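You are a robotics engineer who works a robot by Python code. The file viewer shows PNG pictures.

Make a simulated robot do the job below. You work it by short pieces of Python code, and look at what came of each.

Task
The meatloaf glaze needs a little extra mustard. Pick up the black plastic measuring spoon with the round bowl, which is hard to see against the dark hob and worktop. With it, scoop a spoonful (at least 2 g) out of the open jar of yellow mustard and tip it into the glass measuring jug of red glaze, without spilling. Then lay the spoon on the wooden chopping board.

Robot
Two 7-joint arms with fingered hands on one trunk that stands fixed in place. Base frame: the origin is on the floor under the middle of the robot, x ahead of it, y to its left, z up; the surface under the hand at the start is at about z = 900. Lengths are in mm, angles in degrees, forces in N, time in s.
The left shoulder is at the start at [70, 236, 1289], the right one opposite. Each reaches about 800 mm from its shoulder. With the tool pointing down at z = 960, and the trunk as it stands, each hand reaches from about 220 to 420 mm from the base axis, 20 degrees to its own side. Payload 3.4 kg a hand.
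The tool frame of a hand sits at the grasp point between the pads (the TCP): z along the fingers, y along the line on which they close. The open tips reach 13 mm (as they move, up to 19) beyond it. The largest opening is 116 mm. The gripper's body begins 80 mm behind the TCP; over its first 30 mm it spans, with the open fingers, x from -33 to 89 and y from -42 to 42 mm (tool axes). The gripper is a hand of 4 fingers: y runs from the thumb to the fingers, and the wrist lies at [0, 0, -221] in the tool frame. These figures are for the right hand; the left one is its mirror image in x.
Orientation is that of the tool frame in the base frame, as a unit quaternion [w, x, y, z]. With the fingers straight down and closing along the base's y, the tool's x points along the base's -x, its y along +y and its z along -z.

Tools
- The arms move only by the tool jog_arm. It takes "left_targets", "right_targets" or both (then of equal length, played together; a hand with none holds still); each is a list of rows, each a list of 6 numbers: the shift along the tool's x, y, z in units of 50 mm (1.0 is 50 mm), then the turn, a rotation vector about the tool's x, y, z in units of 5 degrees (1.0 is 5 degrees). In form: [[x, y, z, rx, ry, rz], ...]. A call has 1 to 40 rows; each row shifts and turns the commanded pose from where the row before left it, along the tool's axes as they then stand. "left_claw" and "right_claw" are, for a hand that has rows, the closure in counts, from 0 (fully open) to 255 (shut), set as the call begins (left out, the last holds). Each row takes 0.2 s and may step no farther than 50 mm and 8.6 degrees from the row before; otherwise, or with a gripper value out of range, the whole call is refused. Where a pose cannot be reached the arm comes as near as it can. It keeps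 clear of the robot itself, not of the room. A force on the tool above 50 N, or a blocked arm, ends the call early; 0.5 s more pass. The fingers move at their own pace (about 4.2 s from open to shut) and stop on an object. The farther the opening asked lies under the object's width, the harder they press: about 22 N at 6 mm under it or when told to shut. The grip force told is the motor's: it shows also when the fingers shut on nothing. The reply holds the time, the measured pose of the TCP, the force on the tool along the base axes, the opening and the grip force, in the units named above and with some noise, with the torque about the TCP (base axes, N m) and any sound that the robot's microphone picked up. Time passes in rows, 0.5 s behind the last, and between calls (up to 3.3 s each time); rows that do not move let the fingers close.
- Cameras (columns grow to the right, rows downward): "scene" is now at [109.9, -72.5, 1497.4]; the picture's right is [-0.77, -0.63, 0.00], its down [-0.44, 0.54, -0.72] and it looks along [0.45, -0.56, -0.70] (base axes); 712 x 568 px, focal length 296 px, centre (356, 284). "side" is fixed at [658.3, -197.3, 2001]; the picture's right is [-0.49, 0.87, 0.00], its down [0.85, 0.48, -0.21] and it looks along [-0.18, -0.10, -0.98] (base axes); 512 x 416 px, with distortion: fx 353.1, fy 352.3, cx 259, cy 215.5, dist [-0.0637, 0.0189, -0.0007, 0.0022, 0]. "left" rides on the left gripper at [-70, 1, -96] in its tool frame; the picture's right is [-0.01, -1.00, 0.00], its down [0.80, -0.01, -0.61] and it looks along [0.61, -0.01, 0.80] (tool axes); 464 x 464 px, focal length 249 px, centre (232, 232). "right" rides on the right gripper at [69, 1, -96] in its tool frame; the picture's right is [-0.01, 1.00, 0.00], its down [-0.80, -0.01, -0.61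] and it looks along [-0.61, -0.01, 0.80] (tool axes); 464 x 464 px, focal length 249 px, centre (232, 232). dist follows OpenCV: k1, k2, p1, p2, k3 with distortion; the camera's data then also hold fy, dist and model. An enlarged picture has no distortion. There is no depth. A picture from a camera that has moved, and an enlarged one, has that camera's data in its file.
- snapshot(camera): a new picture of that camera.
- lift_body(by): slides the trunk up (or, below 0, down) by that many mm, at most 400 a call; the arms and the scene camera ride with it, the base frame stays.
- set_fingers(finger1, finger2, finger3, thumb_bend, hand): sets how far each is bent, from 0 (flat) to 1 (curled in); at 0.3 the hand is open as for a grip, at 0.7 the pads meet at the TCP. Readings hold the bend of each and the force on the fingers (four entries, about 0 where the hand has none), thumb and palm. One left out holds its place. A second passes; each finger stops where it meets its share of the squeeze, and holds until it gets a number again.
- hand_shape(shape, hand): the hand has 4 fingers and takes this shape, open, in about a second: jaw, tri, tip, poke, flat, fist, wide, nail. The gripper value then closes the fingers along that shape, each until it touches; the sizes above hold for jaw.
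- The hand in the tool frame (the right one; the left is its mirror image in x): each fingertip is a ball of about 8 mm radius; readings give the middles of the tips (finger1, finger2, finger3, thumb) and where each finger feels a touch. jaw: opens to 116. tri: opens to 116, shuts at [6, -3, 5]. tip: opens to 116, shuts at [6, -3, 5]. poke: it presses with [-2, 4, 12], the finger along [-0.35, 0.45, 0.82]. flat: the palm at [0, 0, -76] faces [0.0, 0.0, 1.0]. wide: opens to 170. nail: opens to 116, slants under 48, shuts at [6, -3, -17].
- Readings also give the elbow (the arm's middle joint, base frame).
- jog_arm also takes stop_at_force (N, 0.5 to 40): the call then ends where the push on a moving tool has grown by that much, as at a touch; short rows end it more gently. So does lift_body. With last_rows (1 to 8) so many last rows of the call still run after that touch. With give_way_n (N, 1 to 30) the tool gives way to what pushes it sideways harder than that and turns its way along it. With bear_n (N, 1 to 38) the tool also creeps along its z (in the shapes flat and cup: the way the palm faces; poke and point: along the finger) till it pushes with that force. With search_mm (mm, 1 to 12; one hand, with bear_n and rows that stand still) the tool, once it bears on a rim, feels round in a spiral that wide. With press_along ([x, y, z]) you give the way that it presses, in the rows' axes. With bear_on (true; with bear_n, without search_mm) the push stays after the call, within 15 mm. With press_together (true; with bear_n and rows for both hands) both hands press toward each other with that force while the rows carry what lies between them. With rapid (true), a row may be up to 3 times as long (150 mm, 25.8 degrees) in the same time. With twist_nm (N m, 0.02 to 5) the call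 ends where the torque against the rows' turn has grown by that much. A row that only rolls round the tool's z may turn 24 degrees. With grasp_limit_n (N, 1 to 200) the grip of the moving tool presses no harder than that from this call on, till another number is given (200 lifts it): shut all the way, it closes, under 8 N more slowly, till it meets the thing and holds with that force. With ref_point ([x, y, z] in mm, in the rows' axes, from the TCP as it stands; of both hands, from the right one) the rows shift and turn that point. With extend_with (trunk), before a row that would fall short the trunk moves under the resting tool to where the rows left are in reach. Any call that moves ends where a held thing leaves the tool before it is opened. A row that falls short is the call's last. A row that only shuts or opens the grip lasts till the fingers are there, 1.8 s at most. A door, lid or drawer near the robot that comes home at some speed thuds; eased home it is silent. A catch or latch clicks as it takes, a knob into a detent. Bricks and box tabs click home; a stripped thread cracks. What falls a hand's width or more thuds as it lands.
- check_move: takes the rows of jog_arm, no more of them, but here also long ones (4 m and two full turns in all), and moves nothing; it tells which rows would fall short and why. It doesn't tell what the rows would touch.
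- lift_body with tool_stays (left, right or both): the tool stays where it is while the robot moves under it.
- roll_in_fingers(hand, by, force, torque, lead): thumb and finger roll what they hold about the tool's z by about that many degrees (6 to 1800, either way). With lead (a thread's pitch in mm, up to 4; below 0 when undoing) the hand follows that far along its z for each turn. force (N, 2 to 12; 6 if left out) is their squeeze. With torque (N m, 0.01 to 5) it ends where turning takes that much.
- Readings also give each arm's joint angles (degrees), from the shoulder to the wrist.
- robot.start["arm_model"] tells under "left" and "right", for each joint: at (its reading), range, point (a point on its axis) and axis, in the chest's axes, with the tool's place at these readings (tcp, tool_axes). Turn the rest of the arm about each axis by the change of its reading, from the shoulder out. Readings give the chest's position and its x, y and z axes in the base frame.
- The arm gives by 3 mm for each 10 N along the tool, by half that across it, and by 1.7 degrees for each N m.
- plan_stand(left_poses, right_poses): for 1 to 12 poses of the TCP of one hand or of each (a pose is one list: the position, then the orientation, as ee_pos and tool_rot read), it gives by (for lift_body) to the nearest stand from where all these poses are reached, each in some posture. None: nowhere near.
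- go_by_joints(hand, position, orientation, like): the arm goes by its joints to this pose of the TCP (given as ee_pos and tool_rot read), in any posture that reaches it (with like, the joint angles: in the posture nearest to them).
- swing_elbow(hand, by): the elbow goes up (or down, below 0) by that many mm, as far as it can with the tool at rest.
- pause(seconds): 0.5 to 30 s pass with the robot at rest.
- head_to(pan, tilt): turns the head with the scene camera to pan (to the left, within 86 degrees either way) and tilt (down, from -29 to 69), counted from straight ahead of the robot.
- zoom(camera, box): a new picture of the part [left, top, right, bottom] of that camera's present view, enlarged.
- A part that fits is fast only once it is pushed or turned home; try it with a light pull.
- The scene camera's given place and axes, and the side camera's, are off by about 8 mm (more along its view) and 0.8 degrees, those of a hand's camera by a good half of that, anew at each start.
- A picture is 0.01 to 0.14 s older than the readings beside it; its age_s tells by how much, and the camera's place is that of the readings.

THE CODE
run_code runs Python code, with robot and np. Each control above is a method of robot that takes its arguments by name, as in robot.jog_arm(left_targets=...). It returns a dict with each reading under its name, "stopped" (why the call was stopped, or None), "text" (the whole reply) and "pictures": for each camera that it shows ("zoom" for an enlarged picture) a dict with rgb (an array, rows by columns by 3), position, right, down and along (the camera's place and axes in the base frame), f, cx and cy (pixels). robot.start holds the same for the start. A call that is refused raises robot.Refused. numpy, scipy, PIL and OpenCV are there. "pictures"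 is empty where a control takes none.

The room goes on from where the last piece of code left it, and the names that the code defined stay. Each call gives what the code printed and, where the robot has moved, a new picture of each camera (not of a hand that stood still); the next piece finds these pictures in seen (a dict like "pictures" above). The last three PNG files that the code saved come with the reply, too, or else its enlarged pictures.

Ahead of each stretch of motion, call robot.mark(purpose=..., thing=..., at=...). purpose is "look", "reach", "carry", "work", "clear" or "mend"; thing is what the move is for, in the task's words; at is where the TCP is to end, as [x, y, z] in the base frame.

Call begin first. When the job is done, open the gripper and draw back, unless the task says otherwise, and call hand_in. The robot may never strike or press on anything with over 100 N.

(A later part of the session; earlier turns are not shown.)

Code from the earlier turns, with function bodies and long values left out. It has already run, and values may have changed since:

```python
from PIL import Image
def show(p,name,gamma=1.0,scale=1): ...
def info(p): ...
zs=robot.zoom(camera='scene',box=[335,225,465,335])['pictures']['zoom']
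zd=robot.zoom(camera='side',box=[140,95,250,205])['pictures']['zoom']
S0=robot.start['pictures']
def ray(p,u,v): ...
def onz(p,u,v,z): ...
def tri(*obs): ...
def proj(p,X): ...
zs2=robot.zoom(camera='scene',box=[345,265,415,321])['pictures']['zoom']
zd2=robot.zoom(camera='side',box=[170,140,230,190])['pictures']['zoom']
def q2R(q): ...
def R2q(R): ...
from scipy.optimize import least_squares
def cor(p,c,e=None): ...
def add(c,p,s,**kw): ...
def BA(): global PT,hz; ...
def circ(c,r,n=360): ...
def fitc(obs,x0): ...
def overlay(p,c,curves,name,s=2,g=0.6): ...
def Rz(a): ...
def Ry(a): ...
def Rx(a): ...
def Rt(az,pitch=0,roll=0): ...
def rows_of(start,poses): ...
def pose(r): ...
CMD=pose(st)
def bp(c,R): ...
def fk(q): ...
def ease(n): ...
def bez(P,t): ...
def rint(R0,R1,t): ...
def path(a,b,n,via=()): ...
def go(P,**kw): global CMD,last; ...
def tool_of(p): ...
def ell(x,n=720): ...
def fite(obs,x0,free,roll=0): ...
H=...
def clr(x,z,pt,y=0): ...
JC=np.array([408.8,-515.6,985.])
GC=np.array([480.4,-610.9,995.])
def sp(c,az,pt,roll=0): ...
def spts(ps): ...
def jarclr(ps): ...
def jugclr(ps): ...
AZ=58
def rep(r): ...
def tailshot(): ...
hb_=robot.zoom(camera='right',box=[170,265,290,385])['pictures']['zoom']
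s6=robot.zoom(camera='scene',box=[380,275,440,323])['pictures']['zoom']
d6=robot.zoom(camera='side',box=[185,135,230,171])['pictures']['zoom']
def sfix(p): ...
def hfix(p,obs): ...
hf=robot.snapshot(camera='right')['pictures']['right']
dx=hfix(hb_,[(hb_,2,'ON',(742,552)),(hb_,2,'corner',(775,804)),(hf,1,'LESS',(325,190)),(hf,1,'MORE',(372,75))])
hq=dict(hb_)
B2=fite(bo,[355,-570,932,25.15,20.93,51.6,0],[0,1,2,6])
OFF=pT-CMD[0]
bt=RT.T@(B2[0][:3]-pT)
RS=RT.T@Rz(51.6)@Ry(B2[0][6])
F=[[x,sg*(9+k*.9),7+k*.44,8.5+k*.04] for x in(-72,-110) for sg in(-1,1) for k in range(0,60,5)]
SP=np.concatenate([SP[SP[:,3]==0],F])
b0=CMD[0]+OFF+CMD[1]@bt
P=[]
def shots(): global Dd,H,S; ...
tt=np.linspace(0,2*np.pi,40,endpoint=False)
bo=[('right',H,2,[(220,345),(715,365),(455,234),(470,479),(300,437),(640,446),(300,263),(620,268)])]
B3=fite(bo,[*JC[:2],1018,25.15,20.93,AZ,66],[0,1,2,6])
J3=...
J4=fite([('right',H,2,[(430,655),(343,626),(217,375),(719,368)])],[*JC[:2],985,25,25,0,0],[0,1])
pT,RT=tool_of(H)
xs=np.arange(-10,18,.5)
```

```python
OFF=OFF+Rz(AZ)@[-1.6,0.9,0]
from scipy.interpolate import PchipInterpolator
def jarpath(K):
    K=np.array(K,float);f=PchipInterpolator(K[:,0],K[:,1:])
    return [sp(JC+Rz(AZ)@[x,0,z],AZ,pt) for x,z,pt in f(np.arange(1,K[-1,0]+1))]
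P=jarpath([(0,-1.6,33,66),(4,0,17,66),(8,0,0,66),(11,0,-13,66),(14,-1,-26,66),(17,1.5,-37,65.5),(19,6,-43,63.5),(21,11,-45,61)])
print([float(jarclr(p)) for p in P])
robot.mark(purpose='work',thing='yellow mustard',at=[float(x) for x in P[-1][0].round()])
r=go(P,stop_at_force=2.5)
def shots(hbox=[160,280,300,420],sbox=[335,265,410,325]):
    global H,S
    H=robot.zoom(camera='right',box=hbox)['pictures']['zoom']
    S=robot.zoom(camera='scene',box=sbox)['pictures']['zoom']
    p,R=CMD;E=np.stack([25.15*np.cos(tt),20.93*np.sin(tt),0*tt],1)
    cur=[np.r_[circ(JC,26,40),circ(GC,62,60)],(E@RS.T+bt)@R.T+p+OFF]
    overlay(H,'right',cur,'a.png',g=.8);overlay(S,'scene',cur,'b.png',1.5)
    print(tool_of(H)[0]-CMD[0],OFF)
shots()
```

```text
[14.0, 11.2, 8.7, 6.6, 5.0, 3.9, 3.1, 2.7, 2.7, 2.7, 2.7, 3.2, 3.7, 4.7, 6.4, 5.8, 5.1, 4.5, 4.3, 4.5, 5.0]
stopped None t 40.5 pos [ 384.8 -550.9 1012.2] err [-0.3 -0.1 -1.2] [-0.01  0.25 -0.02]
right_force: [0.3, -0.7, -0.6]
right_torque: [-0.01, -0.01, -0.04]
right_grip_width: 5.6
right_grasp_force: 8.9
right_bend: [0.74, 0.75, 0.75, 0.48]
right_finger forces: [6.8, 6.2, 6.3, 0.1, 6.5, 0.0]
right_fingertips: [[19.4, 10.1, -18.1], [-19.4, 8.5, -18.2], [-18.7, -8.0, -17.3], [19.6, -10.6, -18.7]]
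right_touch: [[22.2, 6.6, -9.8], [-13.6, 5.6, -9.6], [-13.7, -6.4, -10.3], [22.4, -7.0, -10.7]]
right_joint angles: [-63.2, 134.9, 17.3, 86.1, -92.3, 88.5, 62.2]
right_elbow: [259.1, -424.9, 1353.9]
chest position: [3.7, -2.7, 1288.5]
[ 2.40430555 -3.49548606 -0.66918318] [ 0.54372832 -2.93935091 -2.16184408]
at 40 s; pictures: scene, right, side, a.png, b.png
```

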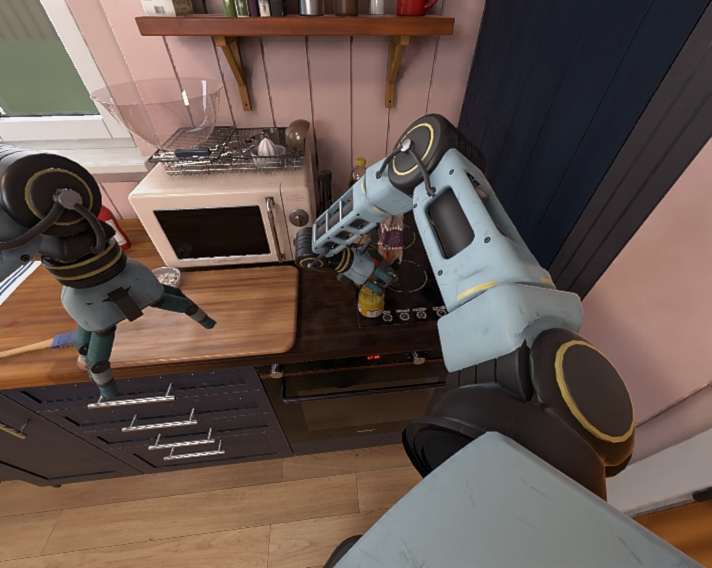

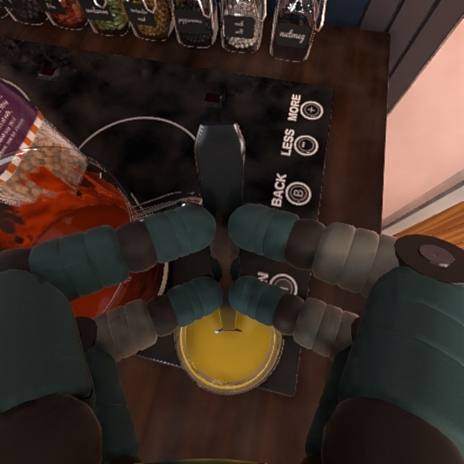

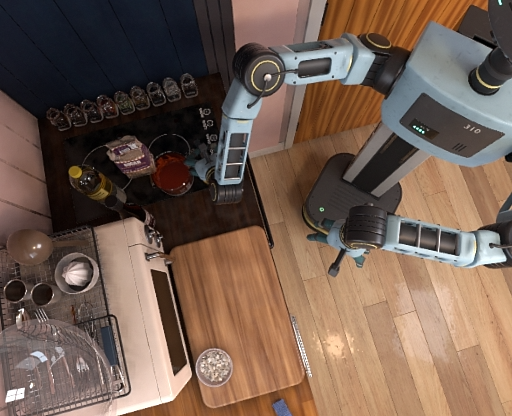

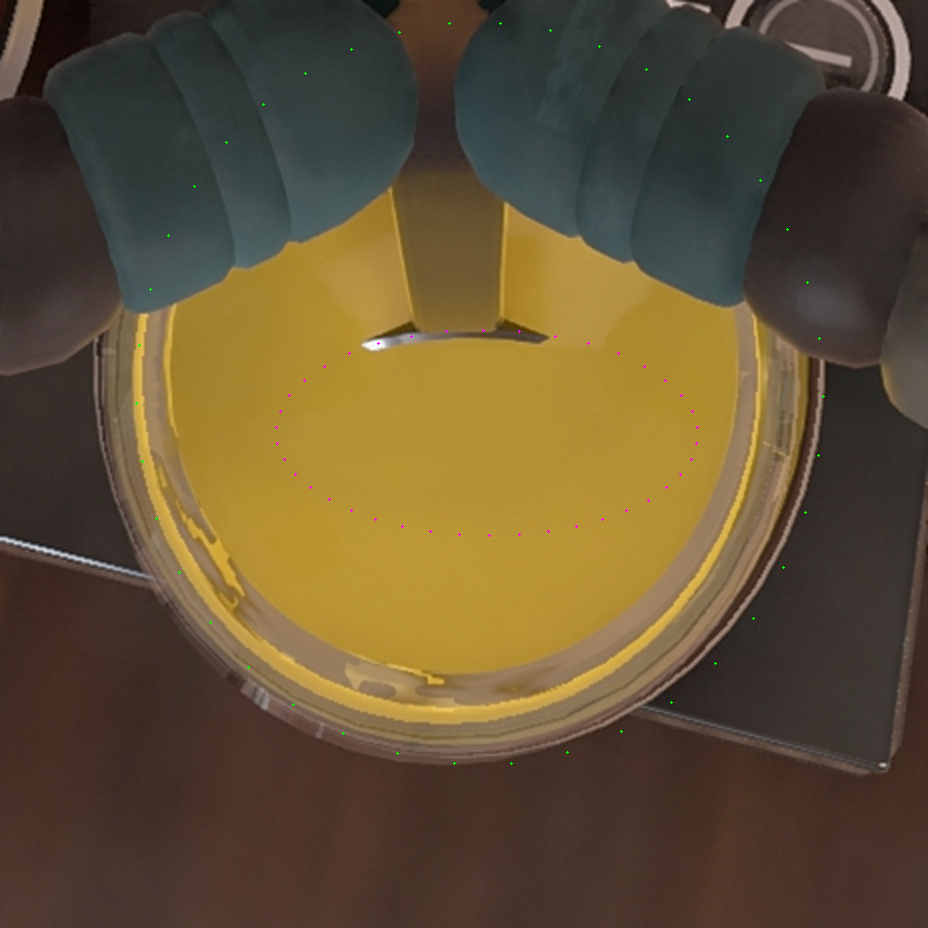

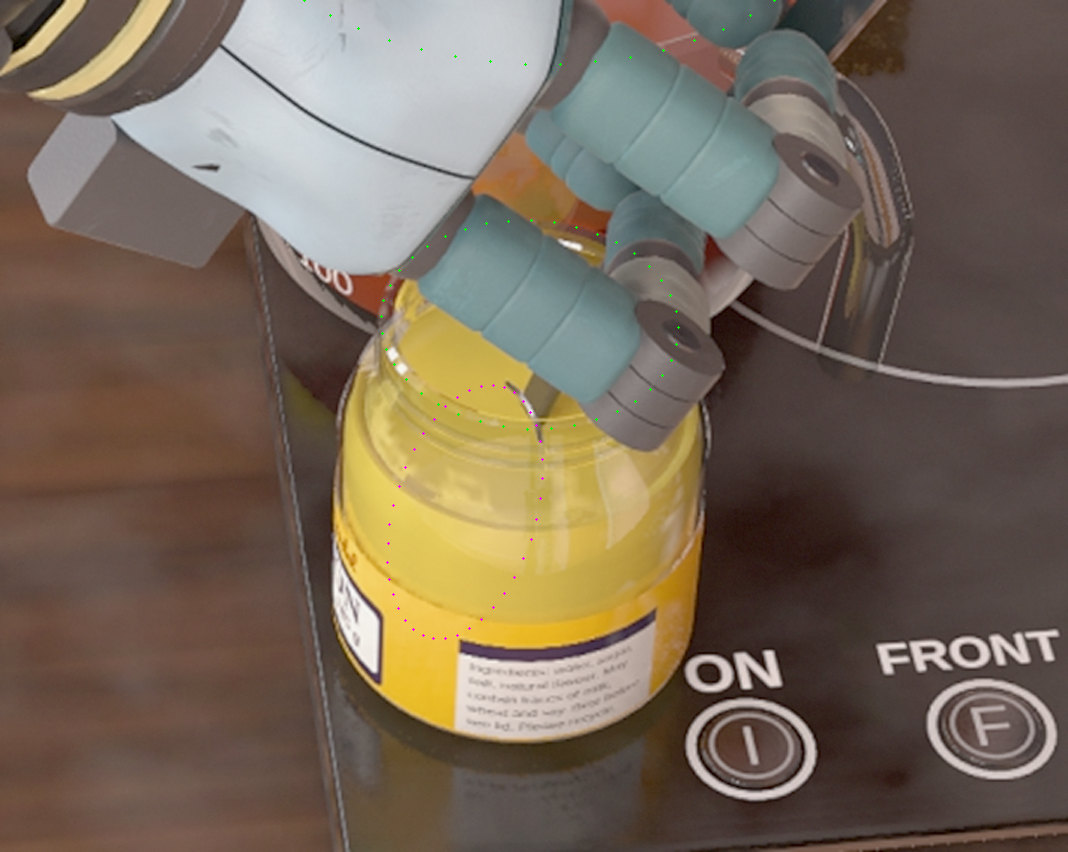

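```python
J3=fite([('right',H,2,[(95,380),(826,380),(148,578),(760,600)])],[*JC[:2],960,33.1,33.1,0,0],[0,1]);print(J3)
J4=fite([('right',H,2,[(255,705),(320,738),(450,764),(600,728)])],[*JC[:2],985,26,26,0,0],[0,1]);print(J4)
pT,RT=tool_of(H);c=pT+RT@bt
print(Rz(AZ).T@(c-J3[0][:3]),Rz(AZ).T@(c-J4[0][:3]))
P=jarpath([(0,11,-45,61),(2,11.5,-41,57),(4,11,-34,52.5),(6,9.5,-27,48),(8,7.5,-20,43.5),(10,3.5,-14,40),(12,0.8,-8,37.5),(14,0,-2,34),(16,-1.5,5,27),(18,-3,13,16),(20,-2,21,6),(22,0,26,2)])
print([float(jarclr(p)) for p in P]);print([float(jugclr(p)) for p in P])
print(robot.check_move(right_targets=rows_of(CMD,P))['text'])
```

```text
(array([ 410.7 , -516.58,  960.  ,   33.1 ,   33.1 ,    0.  ,    0.  ]), array([-0.1, -0.1, -0. ,  0. ]))
(array([ 410.9, -516.8,  985. ,   26. ,   26. ,    0. ,    0. ]), array([ 0.1, -0.1, -0.1,  0.1]))
[ 11.3352803    0.16119262 -18.51066598] [ 11.41586703   0.44738447 -43.51066598]
[4.4, 3.9, 3.8, 4.2, 4.2, 4.4, 4.7, 4.1, 3.2, 2.6, 2.4, 2.6, 2.6, 2.7, 2.8, 2.7, 2.7, 5.5, 9.9, 14.1, 17.1, 19.2]
[12.5, 13.8, 15.7, 17.9, 19.9, 21.7, 23.6, 25.3, 26.9, 28.4, 30.3, 32.2, 33.9, 34.8, 34.1, 33.5, 33.2, 33.3, 32.2, 31.1, 30.9, 31.2]
every row is in reach
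right fingertips at the last pose, as now bent (base frame): [[342.0, -602.0, 1018.0], [363.0, -571.0, 1020.0], [378.0, -580.0, 1021.0], [358.0, -613.0, 1019.0]]
at 40 s; pictures: scene, side
```

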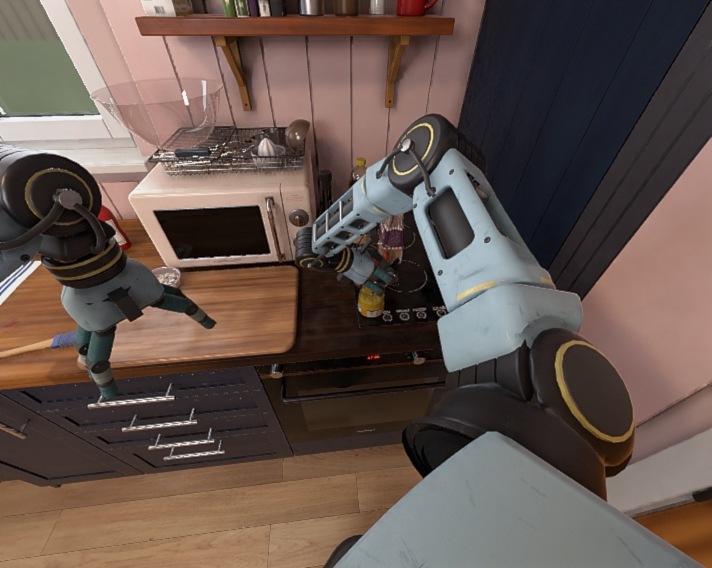

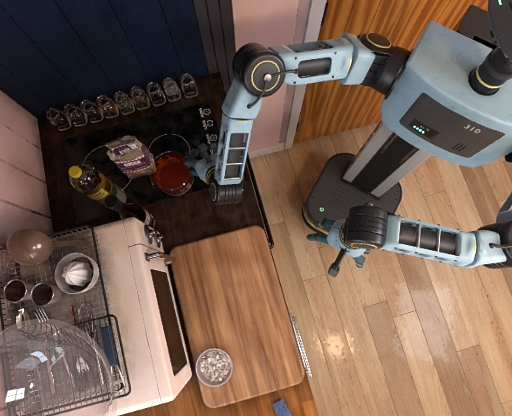

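```python
P=jarpath([(0,11,-45,61),(2,11.5,-41,57),(4,11,-34,52.5),(6,9.5,-27,48),(8,7,-20,43.5),(10,2.8,-14,40.5),(12,0.3,-8,38),(14,0,-2,35),(16,-1.5,5,30),(18,-3,12,22),(20,-3,18,13),(22,-1,23,5),(24,0,26,1)])
robot.mark(purpose='work',thing='yellow mustard',at=[float(x) for x in P[-1][0].round()])
r=go(P,stop_at_force=3.0)
shots(sbox=[335,255,410,315])
Dd=robot.zoom(camera='side',box=[175,140,235,189])['pictures']['zoom'];show(Dd,'c.png',.7,2)
```

```text
stopped None t 45.9 pos [ 361.5 -590.5  999.5] err [ 0.2 -1.6 -1.1] [ 0.05  0.09 -0.15]
right_force: [-0.1, 0.8, -1.0]
right_torque: [-0.02, 0.01, 0.01]
right_grip_width: 5.4
right_grasp_force: 8.6
right_bend: [0.74, 0.74, 0.75, 0.49]
right_finger forces: [6.9, 5.6, 6.0, 0.1, 6.7, 0.1]
right_fingertips: [[19.4, 10.1, -18.1], [-19.4, 8.5, -18.2], [-18.7, -8.0, -17.3], [19.6, -10.6, -18.7]]
right_touch: [[21.6, 7.6, -11.1], [-13.5, 5.8, -8.9], [-13.7, -6.3, -10.3], [22.9, -7.2, -10.2]]
right_joint angles: [10.5, 103.5, -37.3, 84.7, -67.6, 63.9, 15.3]
right_elbow: [85.7, -505.3, 1339.5]
chest position: [3.2, -3.5, 1289.8]
[ 1.58249628 -2.68369453 -3.14026539] [ 0.54372832 -2.93935091 -2.16184408]
at 47 s; pictures: scene, right, side, a.png, b.png, c.png
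```

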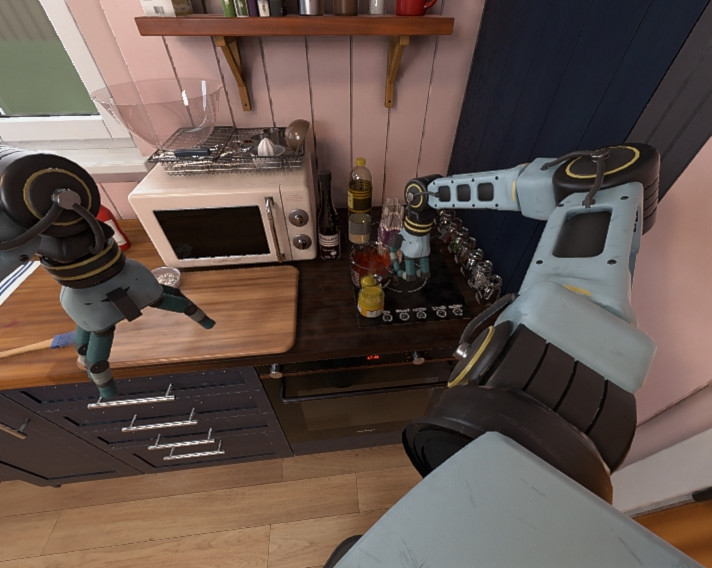

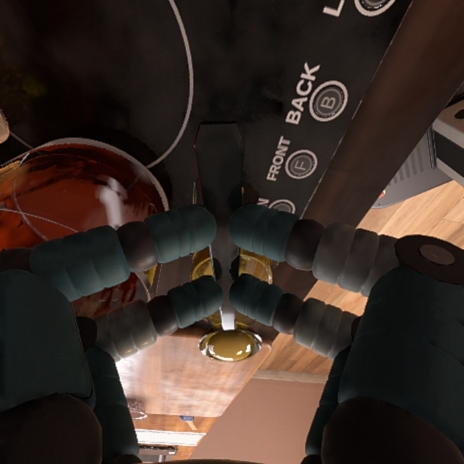

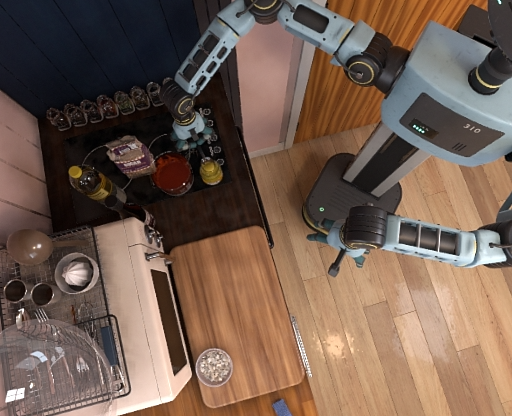

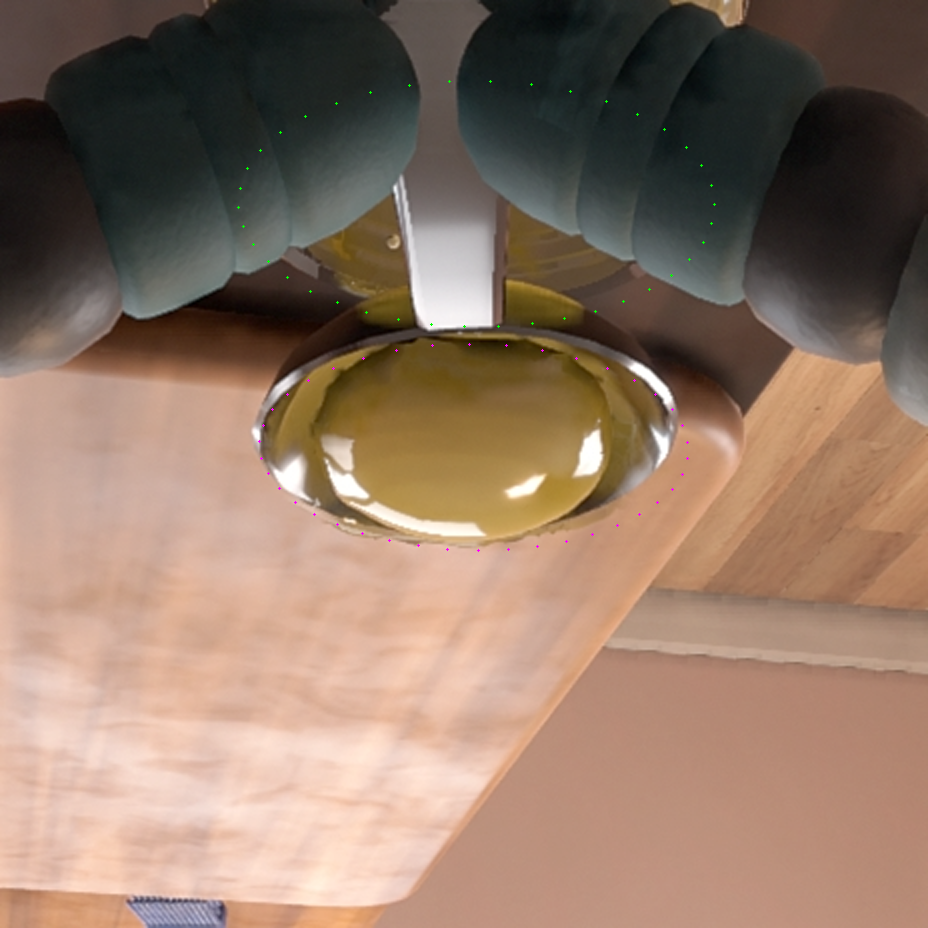

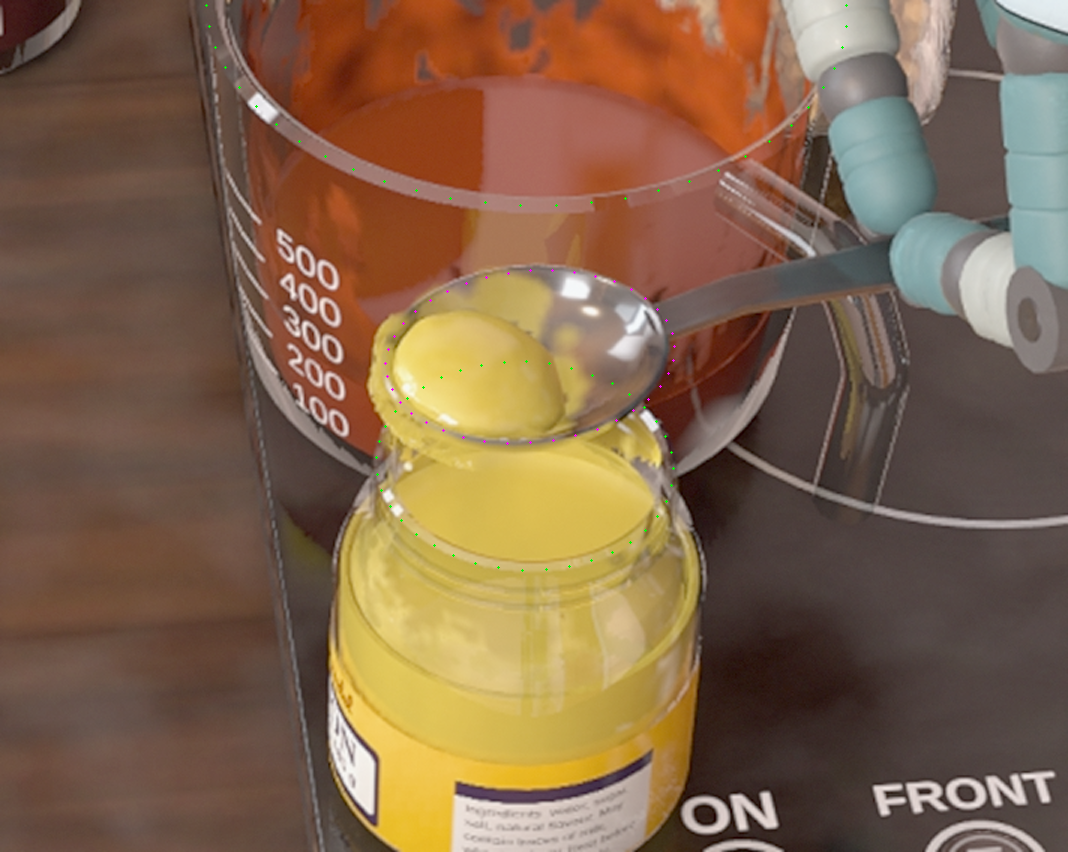

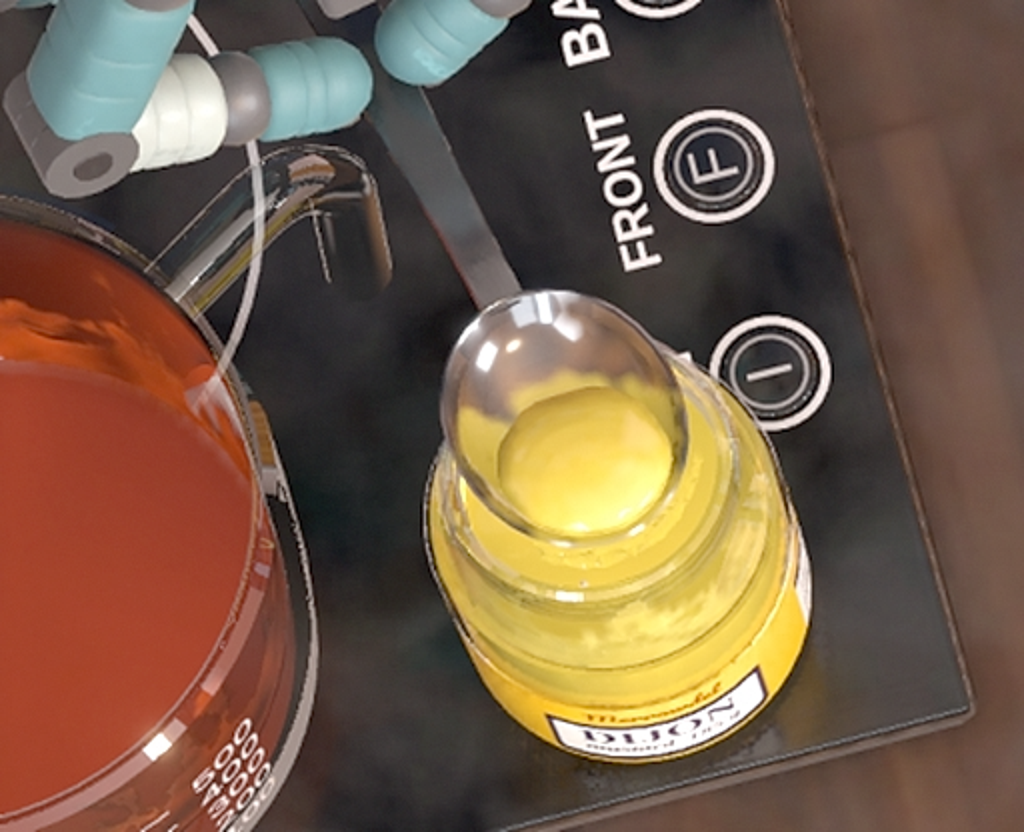

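```python
show(zd,'a.png',.6,2);show(zs,'b.png',.6,1.5)
d7=robot.zoom(camera='side',box=[60,120,210,242])['pictures']['zoom'];show(d7,'a.png',.6,2)
sc=S0['scene'];im=Image.fromarray((255*(sc['rgb'][145:295,300:450]/255.)**.6).astype(np.uint8)).resize((900,900),Image.BICUBIC);im.save('b.png')
s7=robot.zoom(camera='scene',box=[300,150,450,285])['pictures']['zoom'];show(s7,'c.png',.6,1.5)
```

```text
at 47 s; pictures: a.png, b.png, c.png
```

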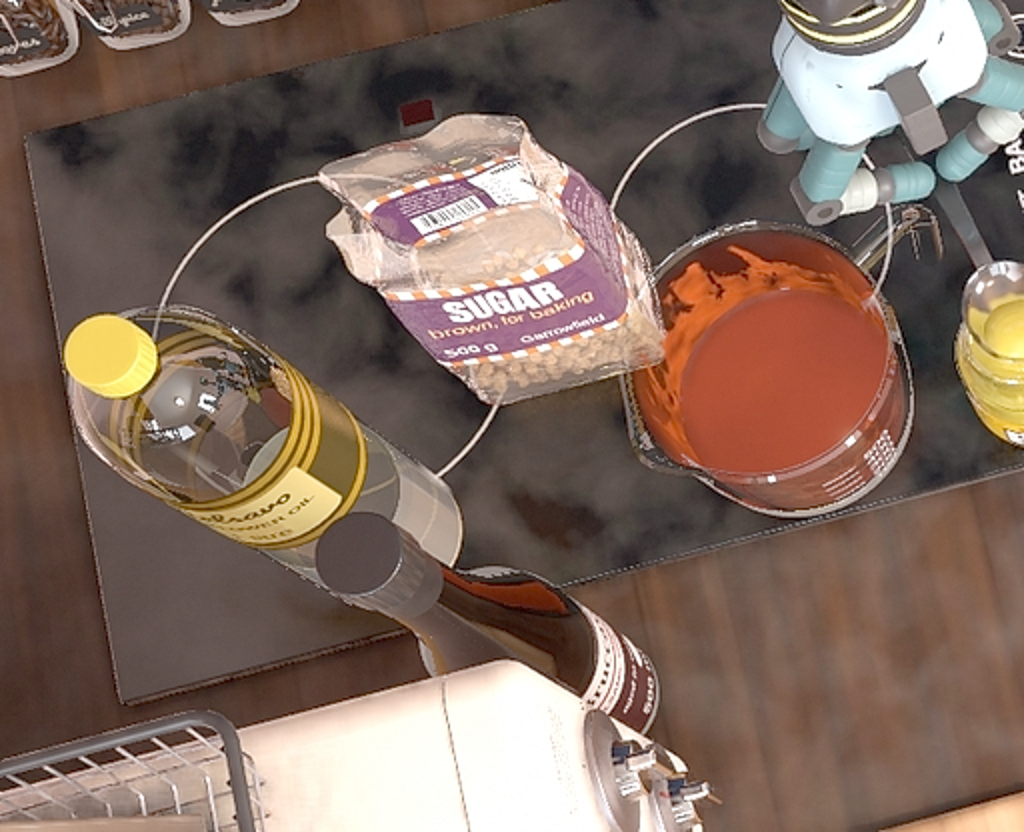

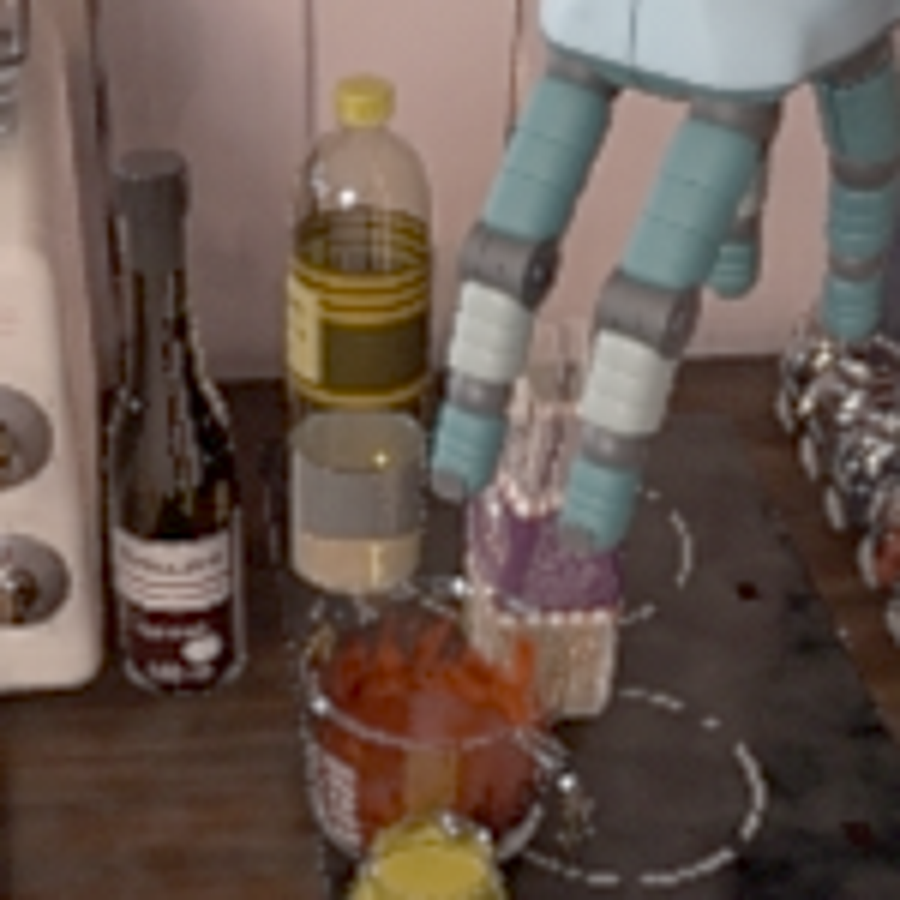

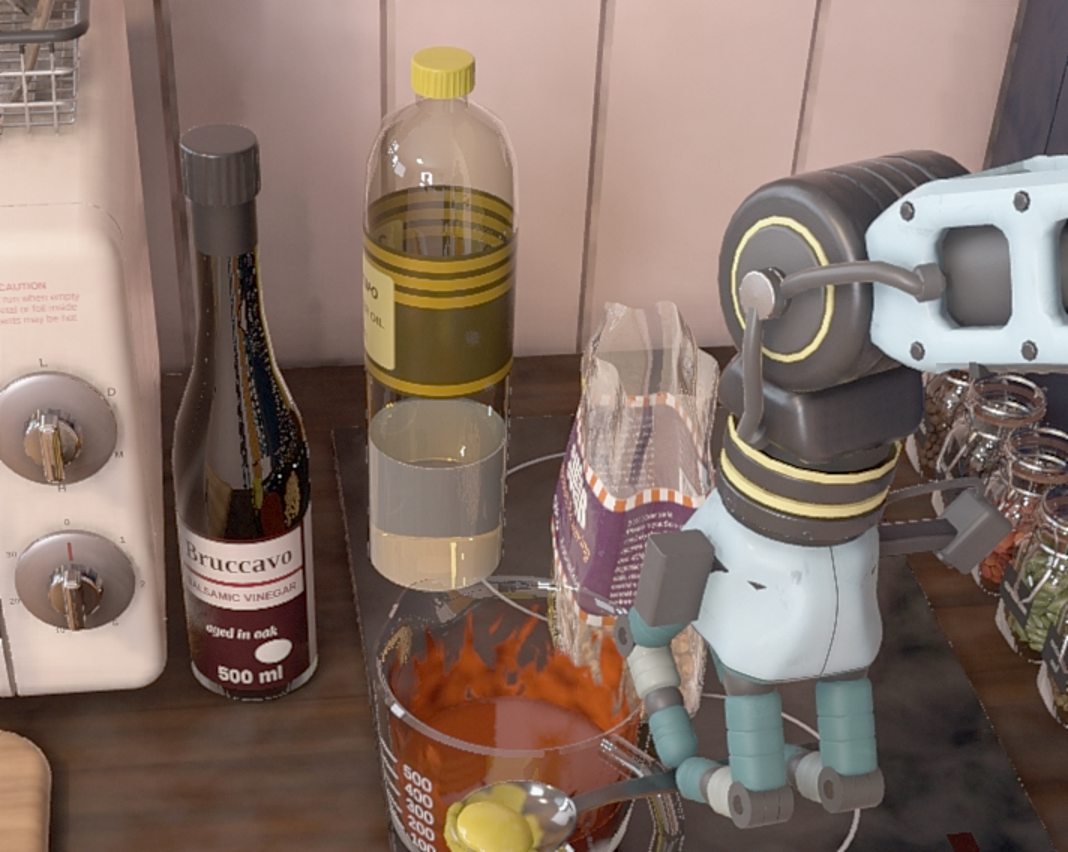

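```python
qs,qd=cor(s7,'scene'),cor(d7,'side')
for n_,a,b in [('vinegar',(220,139),(358,553)),('oil',(443,57),(103,350)),('bag far',(610,305),(328,235)),('bag far2',(675,305),(322,168)),('bag near',(712,360),(500,116)),('bag band',(620,505),(562,195)),('bag band2',(588,470),(583,250)),('mw knob',(47,445),(640,770))]:
    print(n_,tri((qs,a[0]/1.5,a[1]/1.5),(qd,b[0]/2,b[1]/2)))
print('bag foot',onz(qd,665/2,358/2,905),onz(qd,485/2,403/2,905),onz(cor(zs,'scene'),360,200,905),onz(cor(zs,'scene'),315,203,905))
print('glaze',fitc([('side',d7,2,[(790,289),(680,390),(888,360),(710,318)]),('scene',S,1.5,[(530,75),(400,98),(660,108)])],[480,-611,940,55]))
```

```text
vinegar (array([ 648.1, -620.4, 1177.7]), [0.5, 0.5])
oil (array([ 631.3, -747.2, 1177.3]), [0.4, 0.4])
bag far (array([ 540.7, -758.7, 1082.4]), [0.7, 0.7])
bag far2 (array([ 517.4, -778. , 1082.4]), [0.5, 0.5])
bag near (array([ 462.9, -718.3, 1098.7]), [1.9, 1.9])
bag band (array([ 475.9, -695.7, 1039.4]), [10.5, 10.5])
bag band2 (array([ 489.6, -673.7, 1057.1]), [0.8, 0.8])
mw knob (array([ 665.6, -522.3, 1073.5]), [0.4, 0.4])
bag foot [ 489.73686919 -683.94478948  905.        ] [ 553.26592077 -747.86027034  905.        ] [ 448.61950442 -724.6170564   905.        ] [ 468.22994379 -705.06903904  905.        ]
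glaze (array([ 478.1, -613.5,  932.2,   51. ]), np.float64(1.3))
at 47 s; pictures: none, as the robot has not moved
```

```python
HM=[]
for x in(-19,19):
    for s in(-1,1):
        for t in np.linspace(0,1,7):
            HM.append([x,s*(9+51*t),-18-24*t,9+6*t]);HM.append([x,s*(60-33*t),-42-43*t,13])
for x in(-23,0,23):
    for y in(-32,0,32):
        for z in(-86,-100,-115):HM.append([x,y,z,12])
for z in(-100,-115,-130):HM.append([-45,0,z,15])
for z in(-130,-150,-170):HM.append([0,0,z,38])
for z in(-190,-221):HM.append([0,0,z,50])
HM.append([75,0,-100,24]);HM=np.array(HM,float)
def cyl(X,c,r,top):
    a=np.hypot(X[:,0]-c[0],X[:,1]-c[1])-r;b=X[:,2]-top
    return np.where((a<0)&(b<0),np.maximum(a,b),np.hypot(np.maximum(a,0),np.maximum(b,0)))
def bag(X):
    Y=(X-[502,-733,1000])@Rz(-45);q=np.abs(Y)-[52,33,103]
    return np.linalg.norm(np.maximum(q,0),axis=1)+np.minimum(q.max(1),0)
def handclr(ps):
    p,R=ps;X=HM[:,:3]@R.T+p+OFF;r=HM[:,3]
    return np.array([(f-r).min() for f in (bag(X),cyl(X,GC,65,996),cyl(X,JC,30,986),cyl(X,[390,-591],22,985),cyl(X,[648,-620],36,1180),cyl(X,[631,-747],42,1180),X[:,2]-920)]+[jugclr(ps),jarclr(ps)])
def wrist(ps):return ps[0]+ps[1]@[0,0,-221]
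for az in(-10,5,20,35):
    ps=sp(GC+[-8,6,35],az,0);print('level',az,handclr(ps).round())
    for pt,ro in((35,-90),(35,-125),(50,-90),(50,-135),(65,-90),(60,-150)):
        ps=sp(GC+[-3,0,20],az,pt,ro);print('  ',az,pt,ro,'tilt',round(np.degrees(np.arccos(np.cos(np.radians(pt))*np.cos(np.radians(ro))))),handclr(ps).round(),wrist(ps).round())
```

```text
level -10 [ 71.  34.  50.  38. 180. 204. 103.  30.  56.]
   -10 35 -90 tilt 90 [ 86.  23.  18.   9. 146. 187.  74.  26.  24.] [ 421. -389. 1082.]
   -10 35 -125 tilt 118 [ 96.  21.  -9.   4. 165. 209.  13.  14.  56.] [ 348. -414.  985.]
   -10 50 -90 tilt 90 [ 76.  37.  38.  34. 121. 167.  99.  38.  43.] [ 441. -393. 1103.]
   -10 50 -135 tilt 117 [ 86.  32.   4.  29. 155. 198.  38.  38.  77.] [ 321. -433. 1010.]
   -10 65 -90 tilt 90 [ 67.  53.  60.  58.  96. 148. 122.  39.  64.] [ 465. -397. 1119.]
   -10 60 -150 tilt 116 [ 77.  36.  15.  28. 157. 191.  54.  40.  86.] [ 287. -470. 1026.]
level 5 [ 47.  34.  57.  39. 180. 183. 103.  30.  64.]
   5 35 -90 tilt 90 [ 81.  23.  34.   9. 152. 188.  74.  20.  45.] [ 366. -411. 1082.]
   5 35 -125 tilt 118 [ 85.  21.  -9.   5. 177. 203.  13.  23.  79.] [ 302. -454.  985.]
   5 50 -90 tilt 90 [ 72.  37.  52.  34. 128. 172.  99.  38.  58.] [ 386. -409. 1103.]
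   5 50 -135 tilt 117 [ 76.  33.  10.  20. 168. 194.  38.  38.  89.] [ 281. -479. 1010.]
   5 65 -90 tilt 90 [ 65.  53.  65.  57. 105. 157. 122.  38.  74.] [ 411. -407. 1119.]
   5 60 -150 tilt 116 [ 63.  36.  35.  21. 164. 184.  54.  41.  84.] [ 258. -524. 1026.]
level 20 [ 21.  33.  66.  43. 176. 160. 103.  30.  74.]
   20 35 -90 tilt 90 [ 71.  23.  41.  10. 157. 187.  74.  22.  68.] [ 319. -446. 1082.]
   20 35 -125 tilt 118 [ 69.  21.  13.   3. 182. 192.  13.  23.  89.] [ 269. -505.  985.]
   20 50 -90 tilt 90 [ 65.  37.  57.  34. 135. 176.  99.  39.  78.] [ 338. -440. 1103.]
   20 50 -135 tilt 117 [ 58.  33.  34.  13. 171. 183.  38.  38.  90.] [ 254. -535. 1010.]
   20 65 -90 tilt 90 [ 60.  53.  64.  57. 114. 166. 122.  39.  88.] [ 361. -431. 1119.]
   20 60 -150 tilt 116 [ 39.  37.  58.  20. 164. 174.  54.  42.  84.] [ 244. -584. 1026.]
level 35 [ -2.  32.  79.  49. 166. 135. 103.  30.  76.]
   35 35 -90 tilt 90 [ 58.  23.  49.  23. 160. 178.  74.  26.  90.] [ 283. -493. 1082.]
   35 35 -125 tilt 118 [ 44.  20.  42.   0. 178. 178.  13.  23.  90.] [ 249. -562.  985.]
   35 50 -90 tilt 90 [ 55.  37.  58.  41. 141. 172.  99.  39.  89.] [ 299. -481. 1103.]
   35 50 -135 tilt 117 [ 32.  33.  60.  14. 168. 171.  38.  37.  85.] [ 243. -595. 1010.]
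   35 65 -90 tilt 90 [ 53.  53.  64.  61. 124. 166. 122.  40.  89.] [ 319. -467. 1119.]
   35 60 -150 tilt 116 [ 15.  37.  81.  28. 160. 153.  54.  41.  80.] [ 245. -645. 1026.]
at 47 s; pictures: none, as the robot has not moved
```

```python
LIP=np.array([21,10,0.])
def tipp(l,phi,tilt,psi):
    Rs=Rz(phi)@Ry(tilt)@Rz(-psi);R=Rs@RS.T
    return (np.array(l)-Rs@LIP-R@bt-OFF,R)
l0=CMD[0]+OFF+CMD[1]@(bt+RS@LIP);print(l0)
K=np.array([(0,*l0,58,1,0),(3,*(l0+[7,-9,8]),58,0,9),(7,455,-565,1026,55,0,34),(11,480,-602,1025,52,6,41),(14,482,-608,1019,54,24,41),(18,481,-610,1010,63,52,40),(22,480,-611,1003,75,80,38),(26,480,-611,1003,85,104,36),(29,480,-611,1005,88,113,35)],float)
f=PchipInterpolator(K[:,0],K[:,1:])
P=[tipp(v[:3],*v[3:]) for v in f(np.arange(1,30))]
for p in P:print(handclr(p).round(),wrist(p).round(),np.linalg.norm(wrist(p)-[70,-236,1289]).round())
rw=np.array(rows_of(CMD,P));print(np.linalg.norm(rw[:,3:],axis=1).round(2)*5)
print(robot.check_move(right_targets=rw.tolist())['text'])
```

```text
[ 411.44612869 -492.49450974 1010.63349946]
[ 71.  29.  46.  26. 180. 196.  87.  33.  22.] [ 346. -605. 1223.] 466.0
[ 74.  32.  49.  28. 184. 197.  89.  35.  24.] [ 341. -606. 1224.] 463.0
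[ 76.  35.  51.  31. 188. 199.  91.  33.  25.] [ 337. -606. 1226.] 461.0
[ 77.  40.  55.  33. 195. 200.  94.  27.  26.] [ 333. -607. 1229.] 459.0
[ 72.  44.  61.  35. 202. 200.  96.  20.  29.] [ 330. -611. 1231.] 460.0
[ 66.  47.  63.  37. 208. 200.  98.  18.  37.] [ 330. -615. 1233.] 463.0
[ 60.  45.  64.  38. 210. 197.  99.  20.  46.] [ 333. -619. 1234.] 468.0
[ 53.  43.  63.  38. 204. 193. 100.  22.  54.] [ 338. -622. 1235.] 473.0
[ 47.  41.  63.  40. 196. 188. 102.  27.  64.] [ 346. -622. 1237.] 478.0
[ 41.  41.  63.  42. 189. 184. 105.  30.  71.] [ 355. -620. 1240.] 481.0
[ 37.  41.  64.  45. 184. 181. 108.  32.  72.] [ 363. -617. 1243.] 483.0
[ 34.  44.  65.  49. 178. 177. 113.  34.  73.] [ 375. -607. 1247.] 482.0
[ 32.  48.  66.  55. 169. 172. 119.  36.  73.] [ 391. -589. 1252.] 479.0
[ 30.  52.  66.  60. 160. 167. 124.  38.  73.] [ 408. -569. 1253.] 476.0
[ 29.  55.  66.  62. 153. 162. 127.  39.  73.] [ 422. -550. 1251.] 473.0
[ 28.  58.  65.  62. 148. 156. 127.  40.  72.] [ 435. -529. 1245.] 470.0
[ 29.  58.  65.  62. 145. 150. 127.  40.  71.] [ 446. -508. 1236.] 467.0
[ 31.  58.  64.  61. 144. 147. 126.  41.  70.] [ 453. -487. 1224.] 463.0
[ 34.  57.  62.  59. 138. 145. 124.  41.  67.] [ 458. -466. 1209.] 458.0
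[ 40.  55.  59.  57. 130. 145. 122.  41.  65.] [ 460. -446. 1191.] 453.0
[ 49.  53.  57.  54. 123. 148. 119.  41.  62.] [ 458. -427. 1171.] 449.0
[ 60.  52.  55.  52. 119. 154. 117.  41.  60.] [ 454. -412. 1151.] 445.0
[ 70.  50.  53.  51. 118. 161. 115.  42.  58.] [ 449. -398. 1129.] 442.0
[ 80.  49.  51.  48. 119. 169. 113.  42.  55.] [ 442. -387. 1106.] 441.0
[ 88.  48.  48.  45. 121. 178. 110.  42.  52.] [ 434. -380. 1084.] 442.0
[ 93.  46.  46.  43. 125. 185.  94.  42.  50.] [ 428. -376. 1066.] 445.0
[ 97.  45.  39.  41. 127. 191.  80.  42.  48.] [ 424. -373. 1052.] 448.0
[101.  45.  34.  40. 130. 196.  69.  42.  47.] [ 421. -372. 1041.] 451.0
[103.  45.  30.  40. 132. 199.  61.  42.  46.] [ 419. -371. 1033.] 453.0
[2.2  3.1  3.75 5.95 8.3  8.15 5.6  3.55 3.45 3.05 2.5  4.35 6.75 7.05
 6.85 7.45 7.75 7.7  7.75 7.9  7.8  7.4  7.25 7.2  6.5  5.1  3.9  3.25
 2.3 ]
right hand would fall short: row 26, 27, 28 (row 26: joint 1, 2 at its end (1 is at the shoulder); short by 6.0 mm and 5.0 degrees; another posture of the arm reaches the last pose; with extend_with the robot looks for a place from which the rows are in reach)
right fingertips at the last pose, as now bent (base frame): [[406.0, -564.0, 1104.0], [428.0, -573.0, 1075.0], [443.0, -569.0, 1085.0], [422.0, -559.0, 1115.0]]
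at 47 s; pictures: scene, side
```

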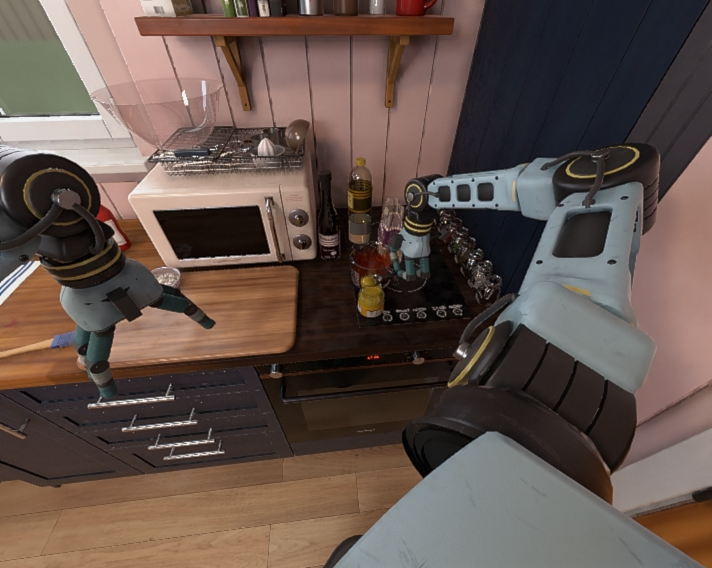

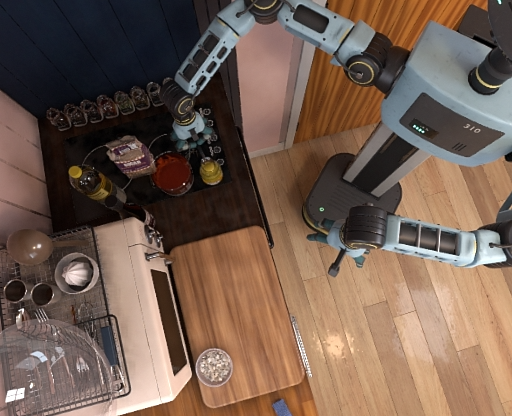

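```python
def mk(ph,psi,tl=113,zl=1005):
    K=np.array([(0,*l0,58,1,0),(3,*(l0+[7,-9,8]),60,0,10),(7,455,-565,1026,65,0,41),(11,480,-602,1025,68,5,54),(14,482,-608,1019,68+(ph-68)*.2,22,54+(psi-54)*.2),(18,481,-610,1011,68+(ph-68)*.5,48,54+(psi-54)*.5),(22,480,-611,zl,68+(ph-68)*.75,74,54+(psi-54)*.75),(26,480,-611,zl,68+(ph-68)*.93,tl-14,54+(psi-54)*.93),(30,480,-611,zl,ph,tl,psi)],float)
    f=PchipInterpolator(K[:,0],K[:,1:])
    return [tipp(v[:3],*v[3:]) for v in f(np.arange(1,31))]
for ph,psi in((100,35),(112,35),(125,30),(135,30),(112,45)):
    P=mk(ph,psi);rw=np.array(rows_of(CMD,P))
    print(ph,psi,np.min([handclr(p) for p in P[8:]],0).round(),wrist(P[-1]).round(),(np.linalg.norm(rw[:,3:],axis=1)*5).max().round(1))
    print(robot.check_move(right_targets=rw.tolist())['text'].split('\n')[0])
```

```text
100 35 [ 10.  39.  23.  39. 124. 135.  61.  27.  58.] [ 371. -389. 1033.] 7.7
right hand would fall short: row 29, 30 (row 29: joint 1 at its end (1 is at the shoulder); short by 5.0 mm and 3.0 degrees; another posture of the arm reaches the last pose; with extend_with the robot looks for a place from which the rows are in reach)
112 35 [  4.  39.  22.  39. 123. 128.  61.  27.  64.] [ 328. -417. 1033.] 8.2
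right hand would fall short: row 30 (row 30: joint 1, 5 at its end (1 is at the shoulder); short by 4.0 mm and 3.0 degrees; another posture of the arm reaches the last pose; with extend_with the robot looks for a place from which the rows are in reach)
125 30 [ -5.  39.  25.  39. 114. 117.  66.  27.  64.] [ 296. -448. 1038.] 9.2
right hand would fall short: row 30 (row 30: joint 1, 2, 5 at its end (1 is at the shoulder); short by 6.0 mm and 4.0 degrees; another posture of the arm reaches the last pose; with extend_with the robot looks for a place from which the rows are in reach)
135 30 [ -8.  39.  31.  38. 112. 113.  66.  27.  64.] [ 271. -482. 1038.] 9.8
right hand would fall short: row 23, 24, 25, 26, 27, 28, 29, 30 (row 23: joint 5 at its end (1 is at the shoulder); short by 8.0 mm and 7.0 degrees; another posture of the arm reaches the last pose; with extend_with the robot looks for a place from which the rows are in reach)
112 45 [ 10.  38.  16.  24. 138. 138.  48.  27.  64.] [ 312. -429. 1020.] 7.8
right hand would fall short: row 29, 30 (row 29: joint 1, 5 at its end (1 is at the shoulder); short by 3.0 mm and 3.0 degrees; another posture of the arm reaches the last pose; with extend_with the robot looks for a place from which the rows are in reach)
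at 47 s; pictures: scene, side
```

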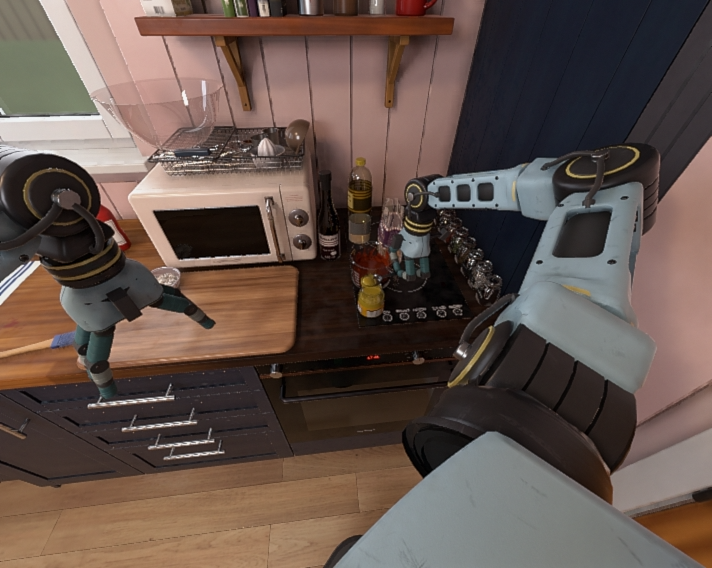

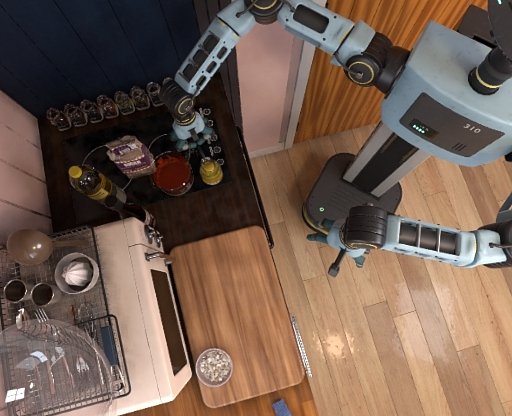

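```python
zs2b=robot.zoom(camera='scene',box=[345,265,415,321])['pictures']['zoom']
zd2b=robot.zoom(camera='side',box=[170,140,230,190])['pictures']['zoom']
def cmp(A,B,box,name,s=4):
    x0,y0,x1,y1=box
    a=np.hstack([A['rgb'][y0:y1,x0:x1],B['rgb'][y0:y1,x0:x1]]).astype(float)
    lo,hi=np.percentile(a,(2,99));a=np.clip((a-lo)/(hi-lo),0,1)*255
    Image.fromarray(a.astype(np.uint8)).resize((a.shape[1]*s,a.shape[0]*s),Image.BICUBIC).save(name)
cmp(zs2,zs2b,(200,280,360,500),'a.png');cmp(zd2,zd2b,(270,270,430,390),'b.png')
for A in(zs2,zs2b):
    pr=A['rgb'][375:450,266:284].astype(float).mean((1,2));print(np.round(pr).astype(int).tolist())
```

```text
[138, 138, 139, 140, 140, 139, 138, 138, 138, 139, 139, 139, 139, 139, 140, 142, 142, 140, 137, 135, 134, 135, 135, 135, 135, 134, 134, 134, 134, 133, 133, 133, 134, 132, 130, 128, 128, 127, 128, 127, 127, 127, 127, 128, 127, 127, 127, 127, 127, 127, 127, 126, 127, 127, 128, 129, 130, 131, 130, 131, 131, 130, 130, 130, 128, 123, 111, 100, 101, 117, 133, 136, 135, 135, 135]
[136, 137, 137, 137, 138, 138, 137, 135, 135, 135, 136, 137, 138, 138, 137, 137, 136, 134, 132, 131, 130, 130, 132, 132, 132, 131, 130, 129, 130, 130, 130, 130, 130, 130, 128, 126, 125, 124, 124, 125, 124, 124, 124, 124, 124, 124, 124, 124, 124, 124, 123, 123, 124, 123, 123, 123, 123, 123, 124, 123, 123, 124, 125, 126, 127, 126, 125, 119, 110, 108, 117, 129, 137, 134, 133]
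at 47 s; pictures: a.png, b.png
```

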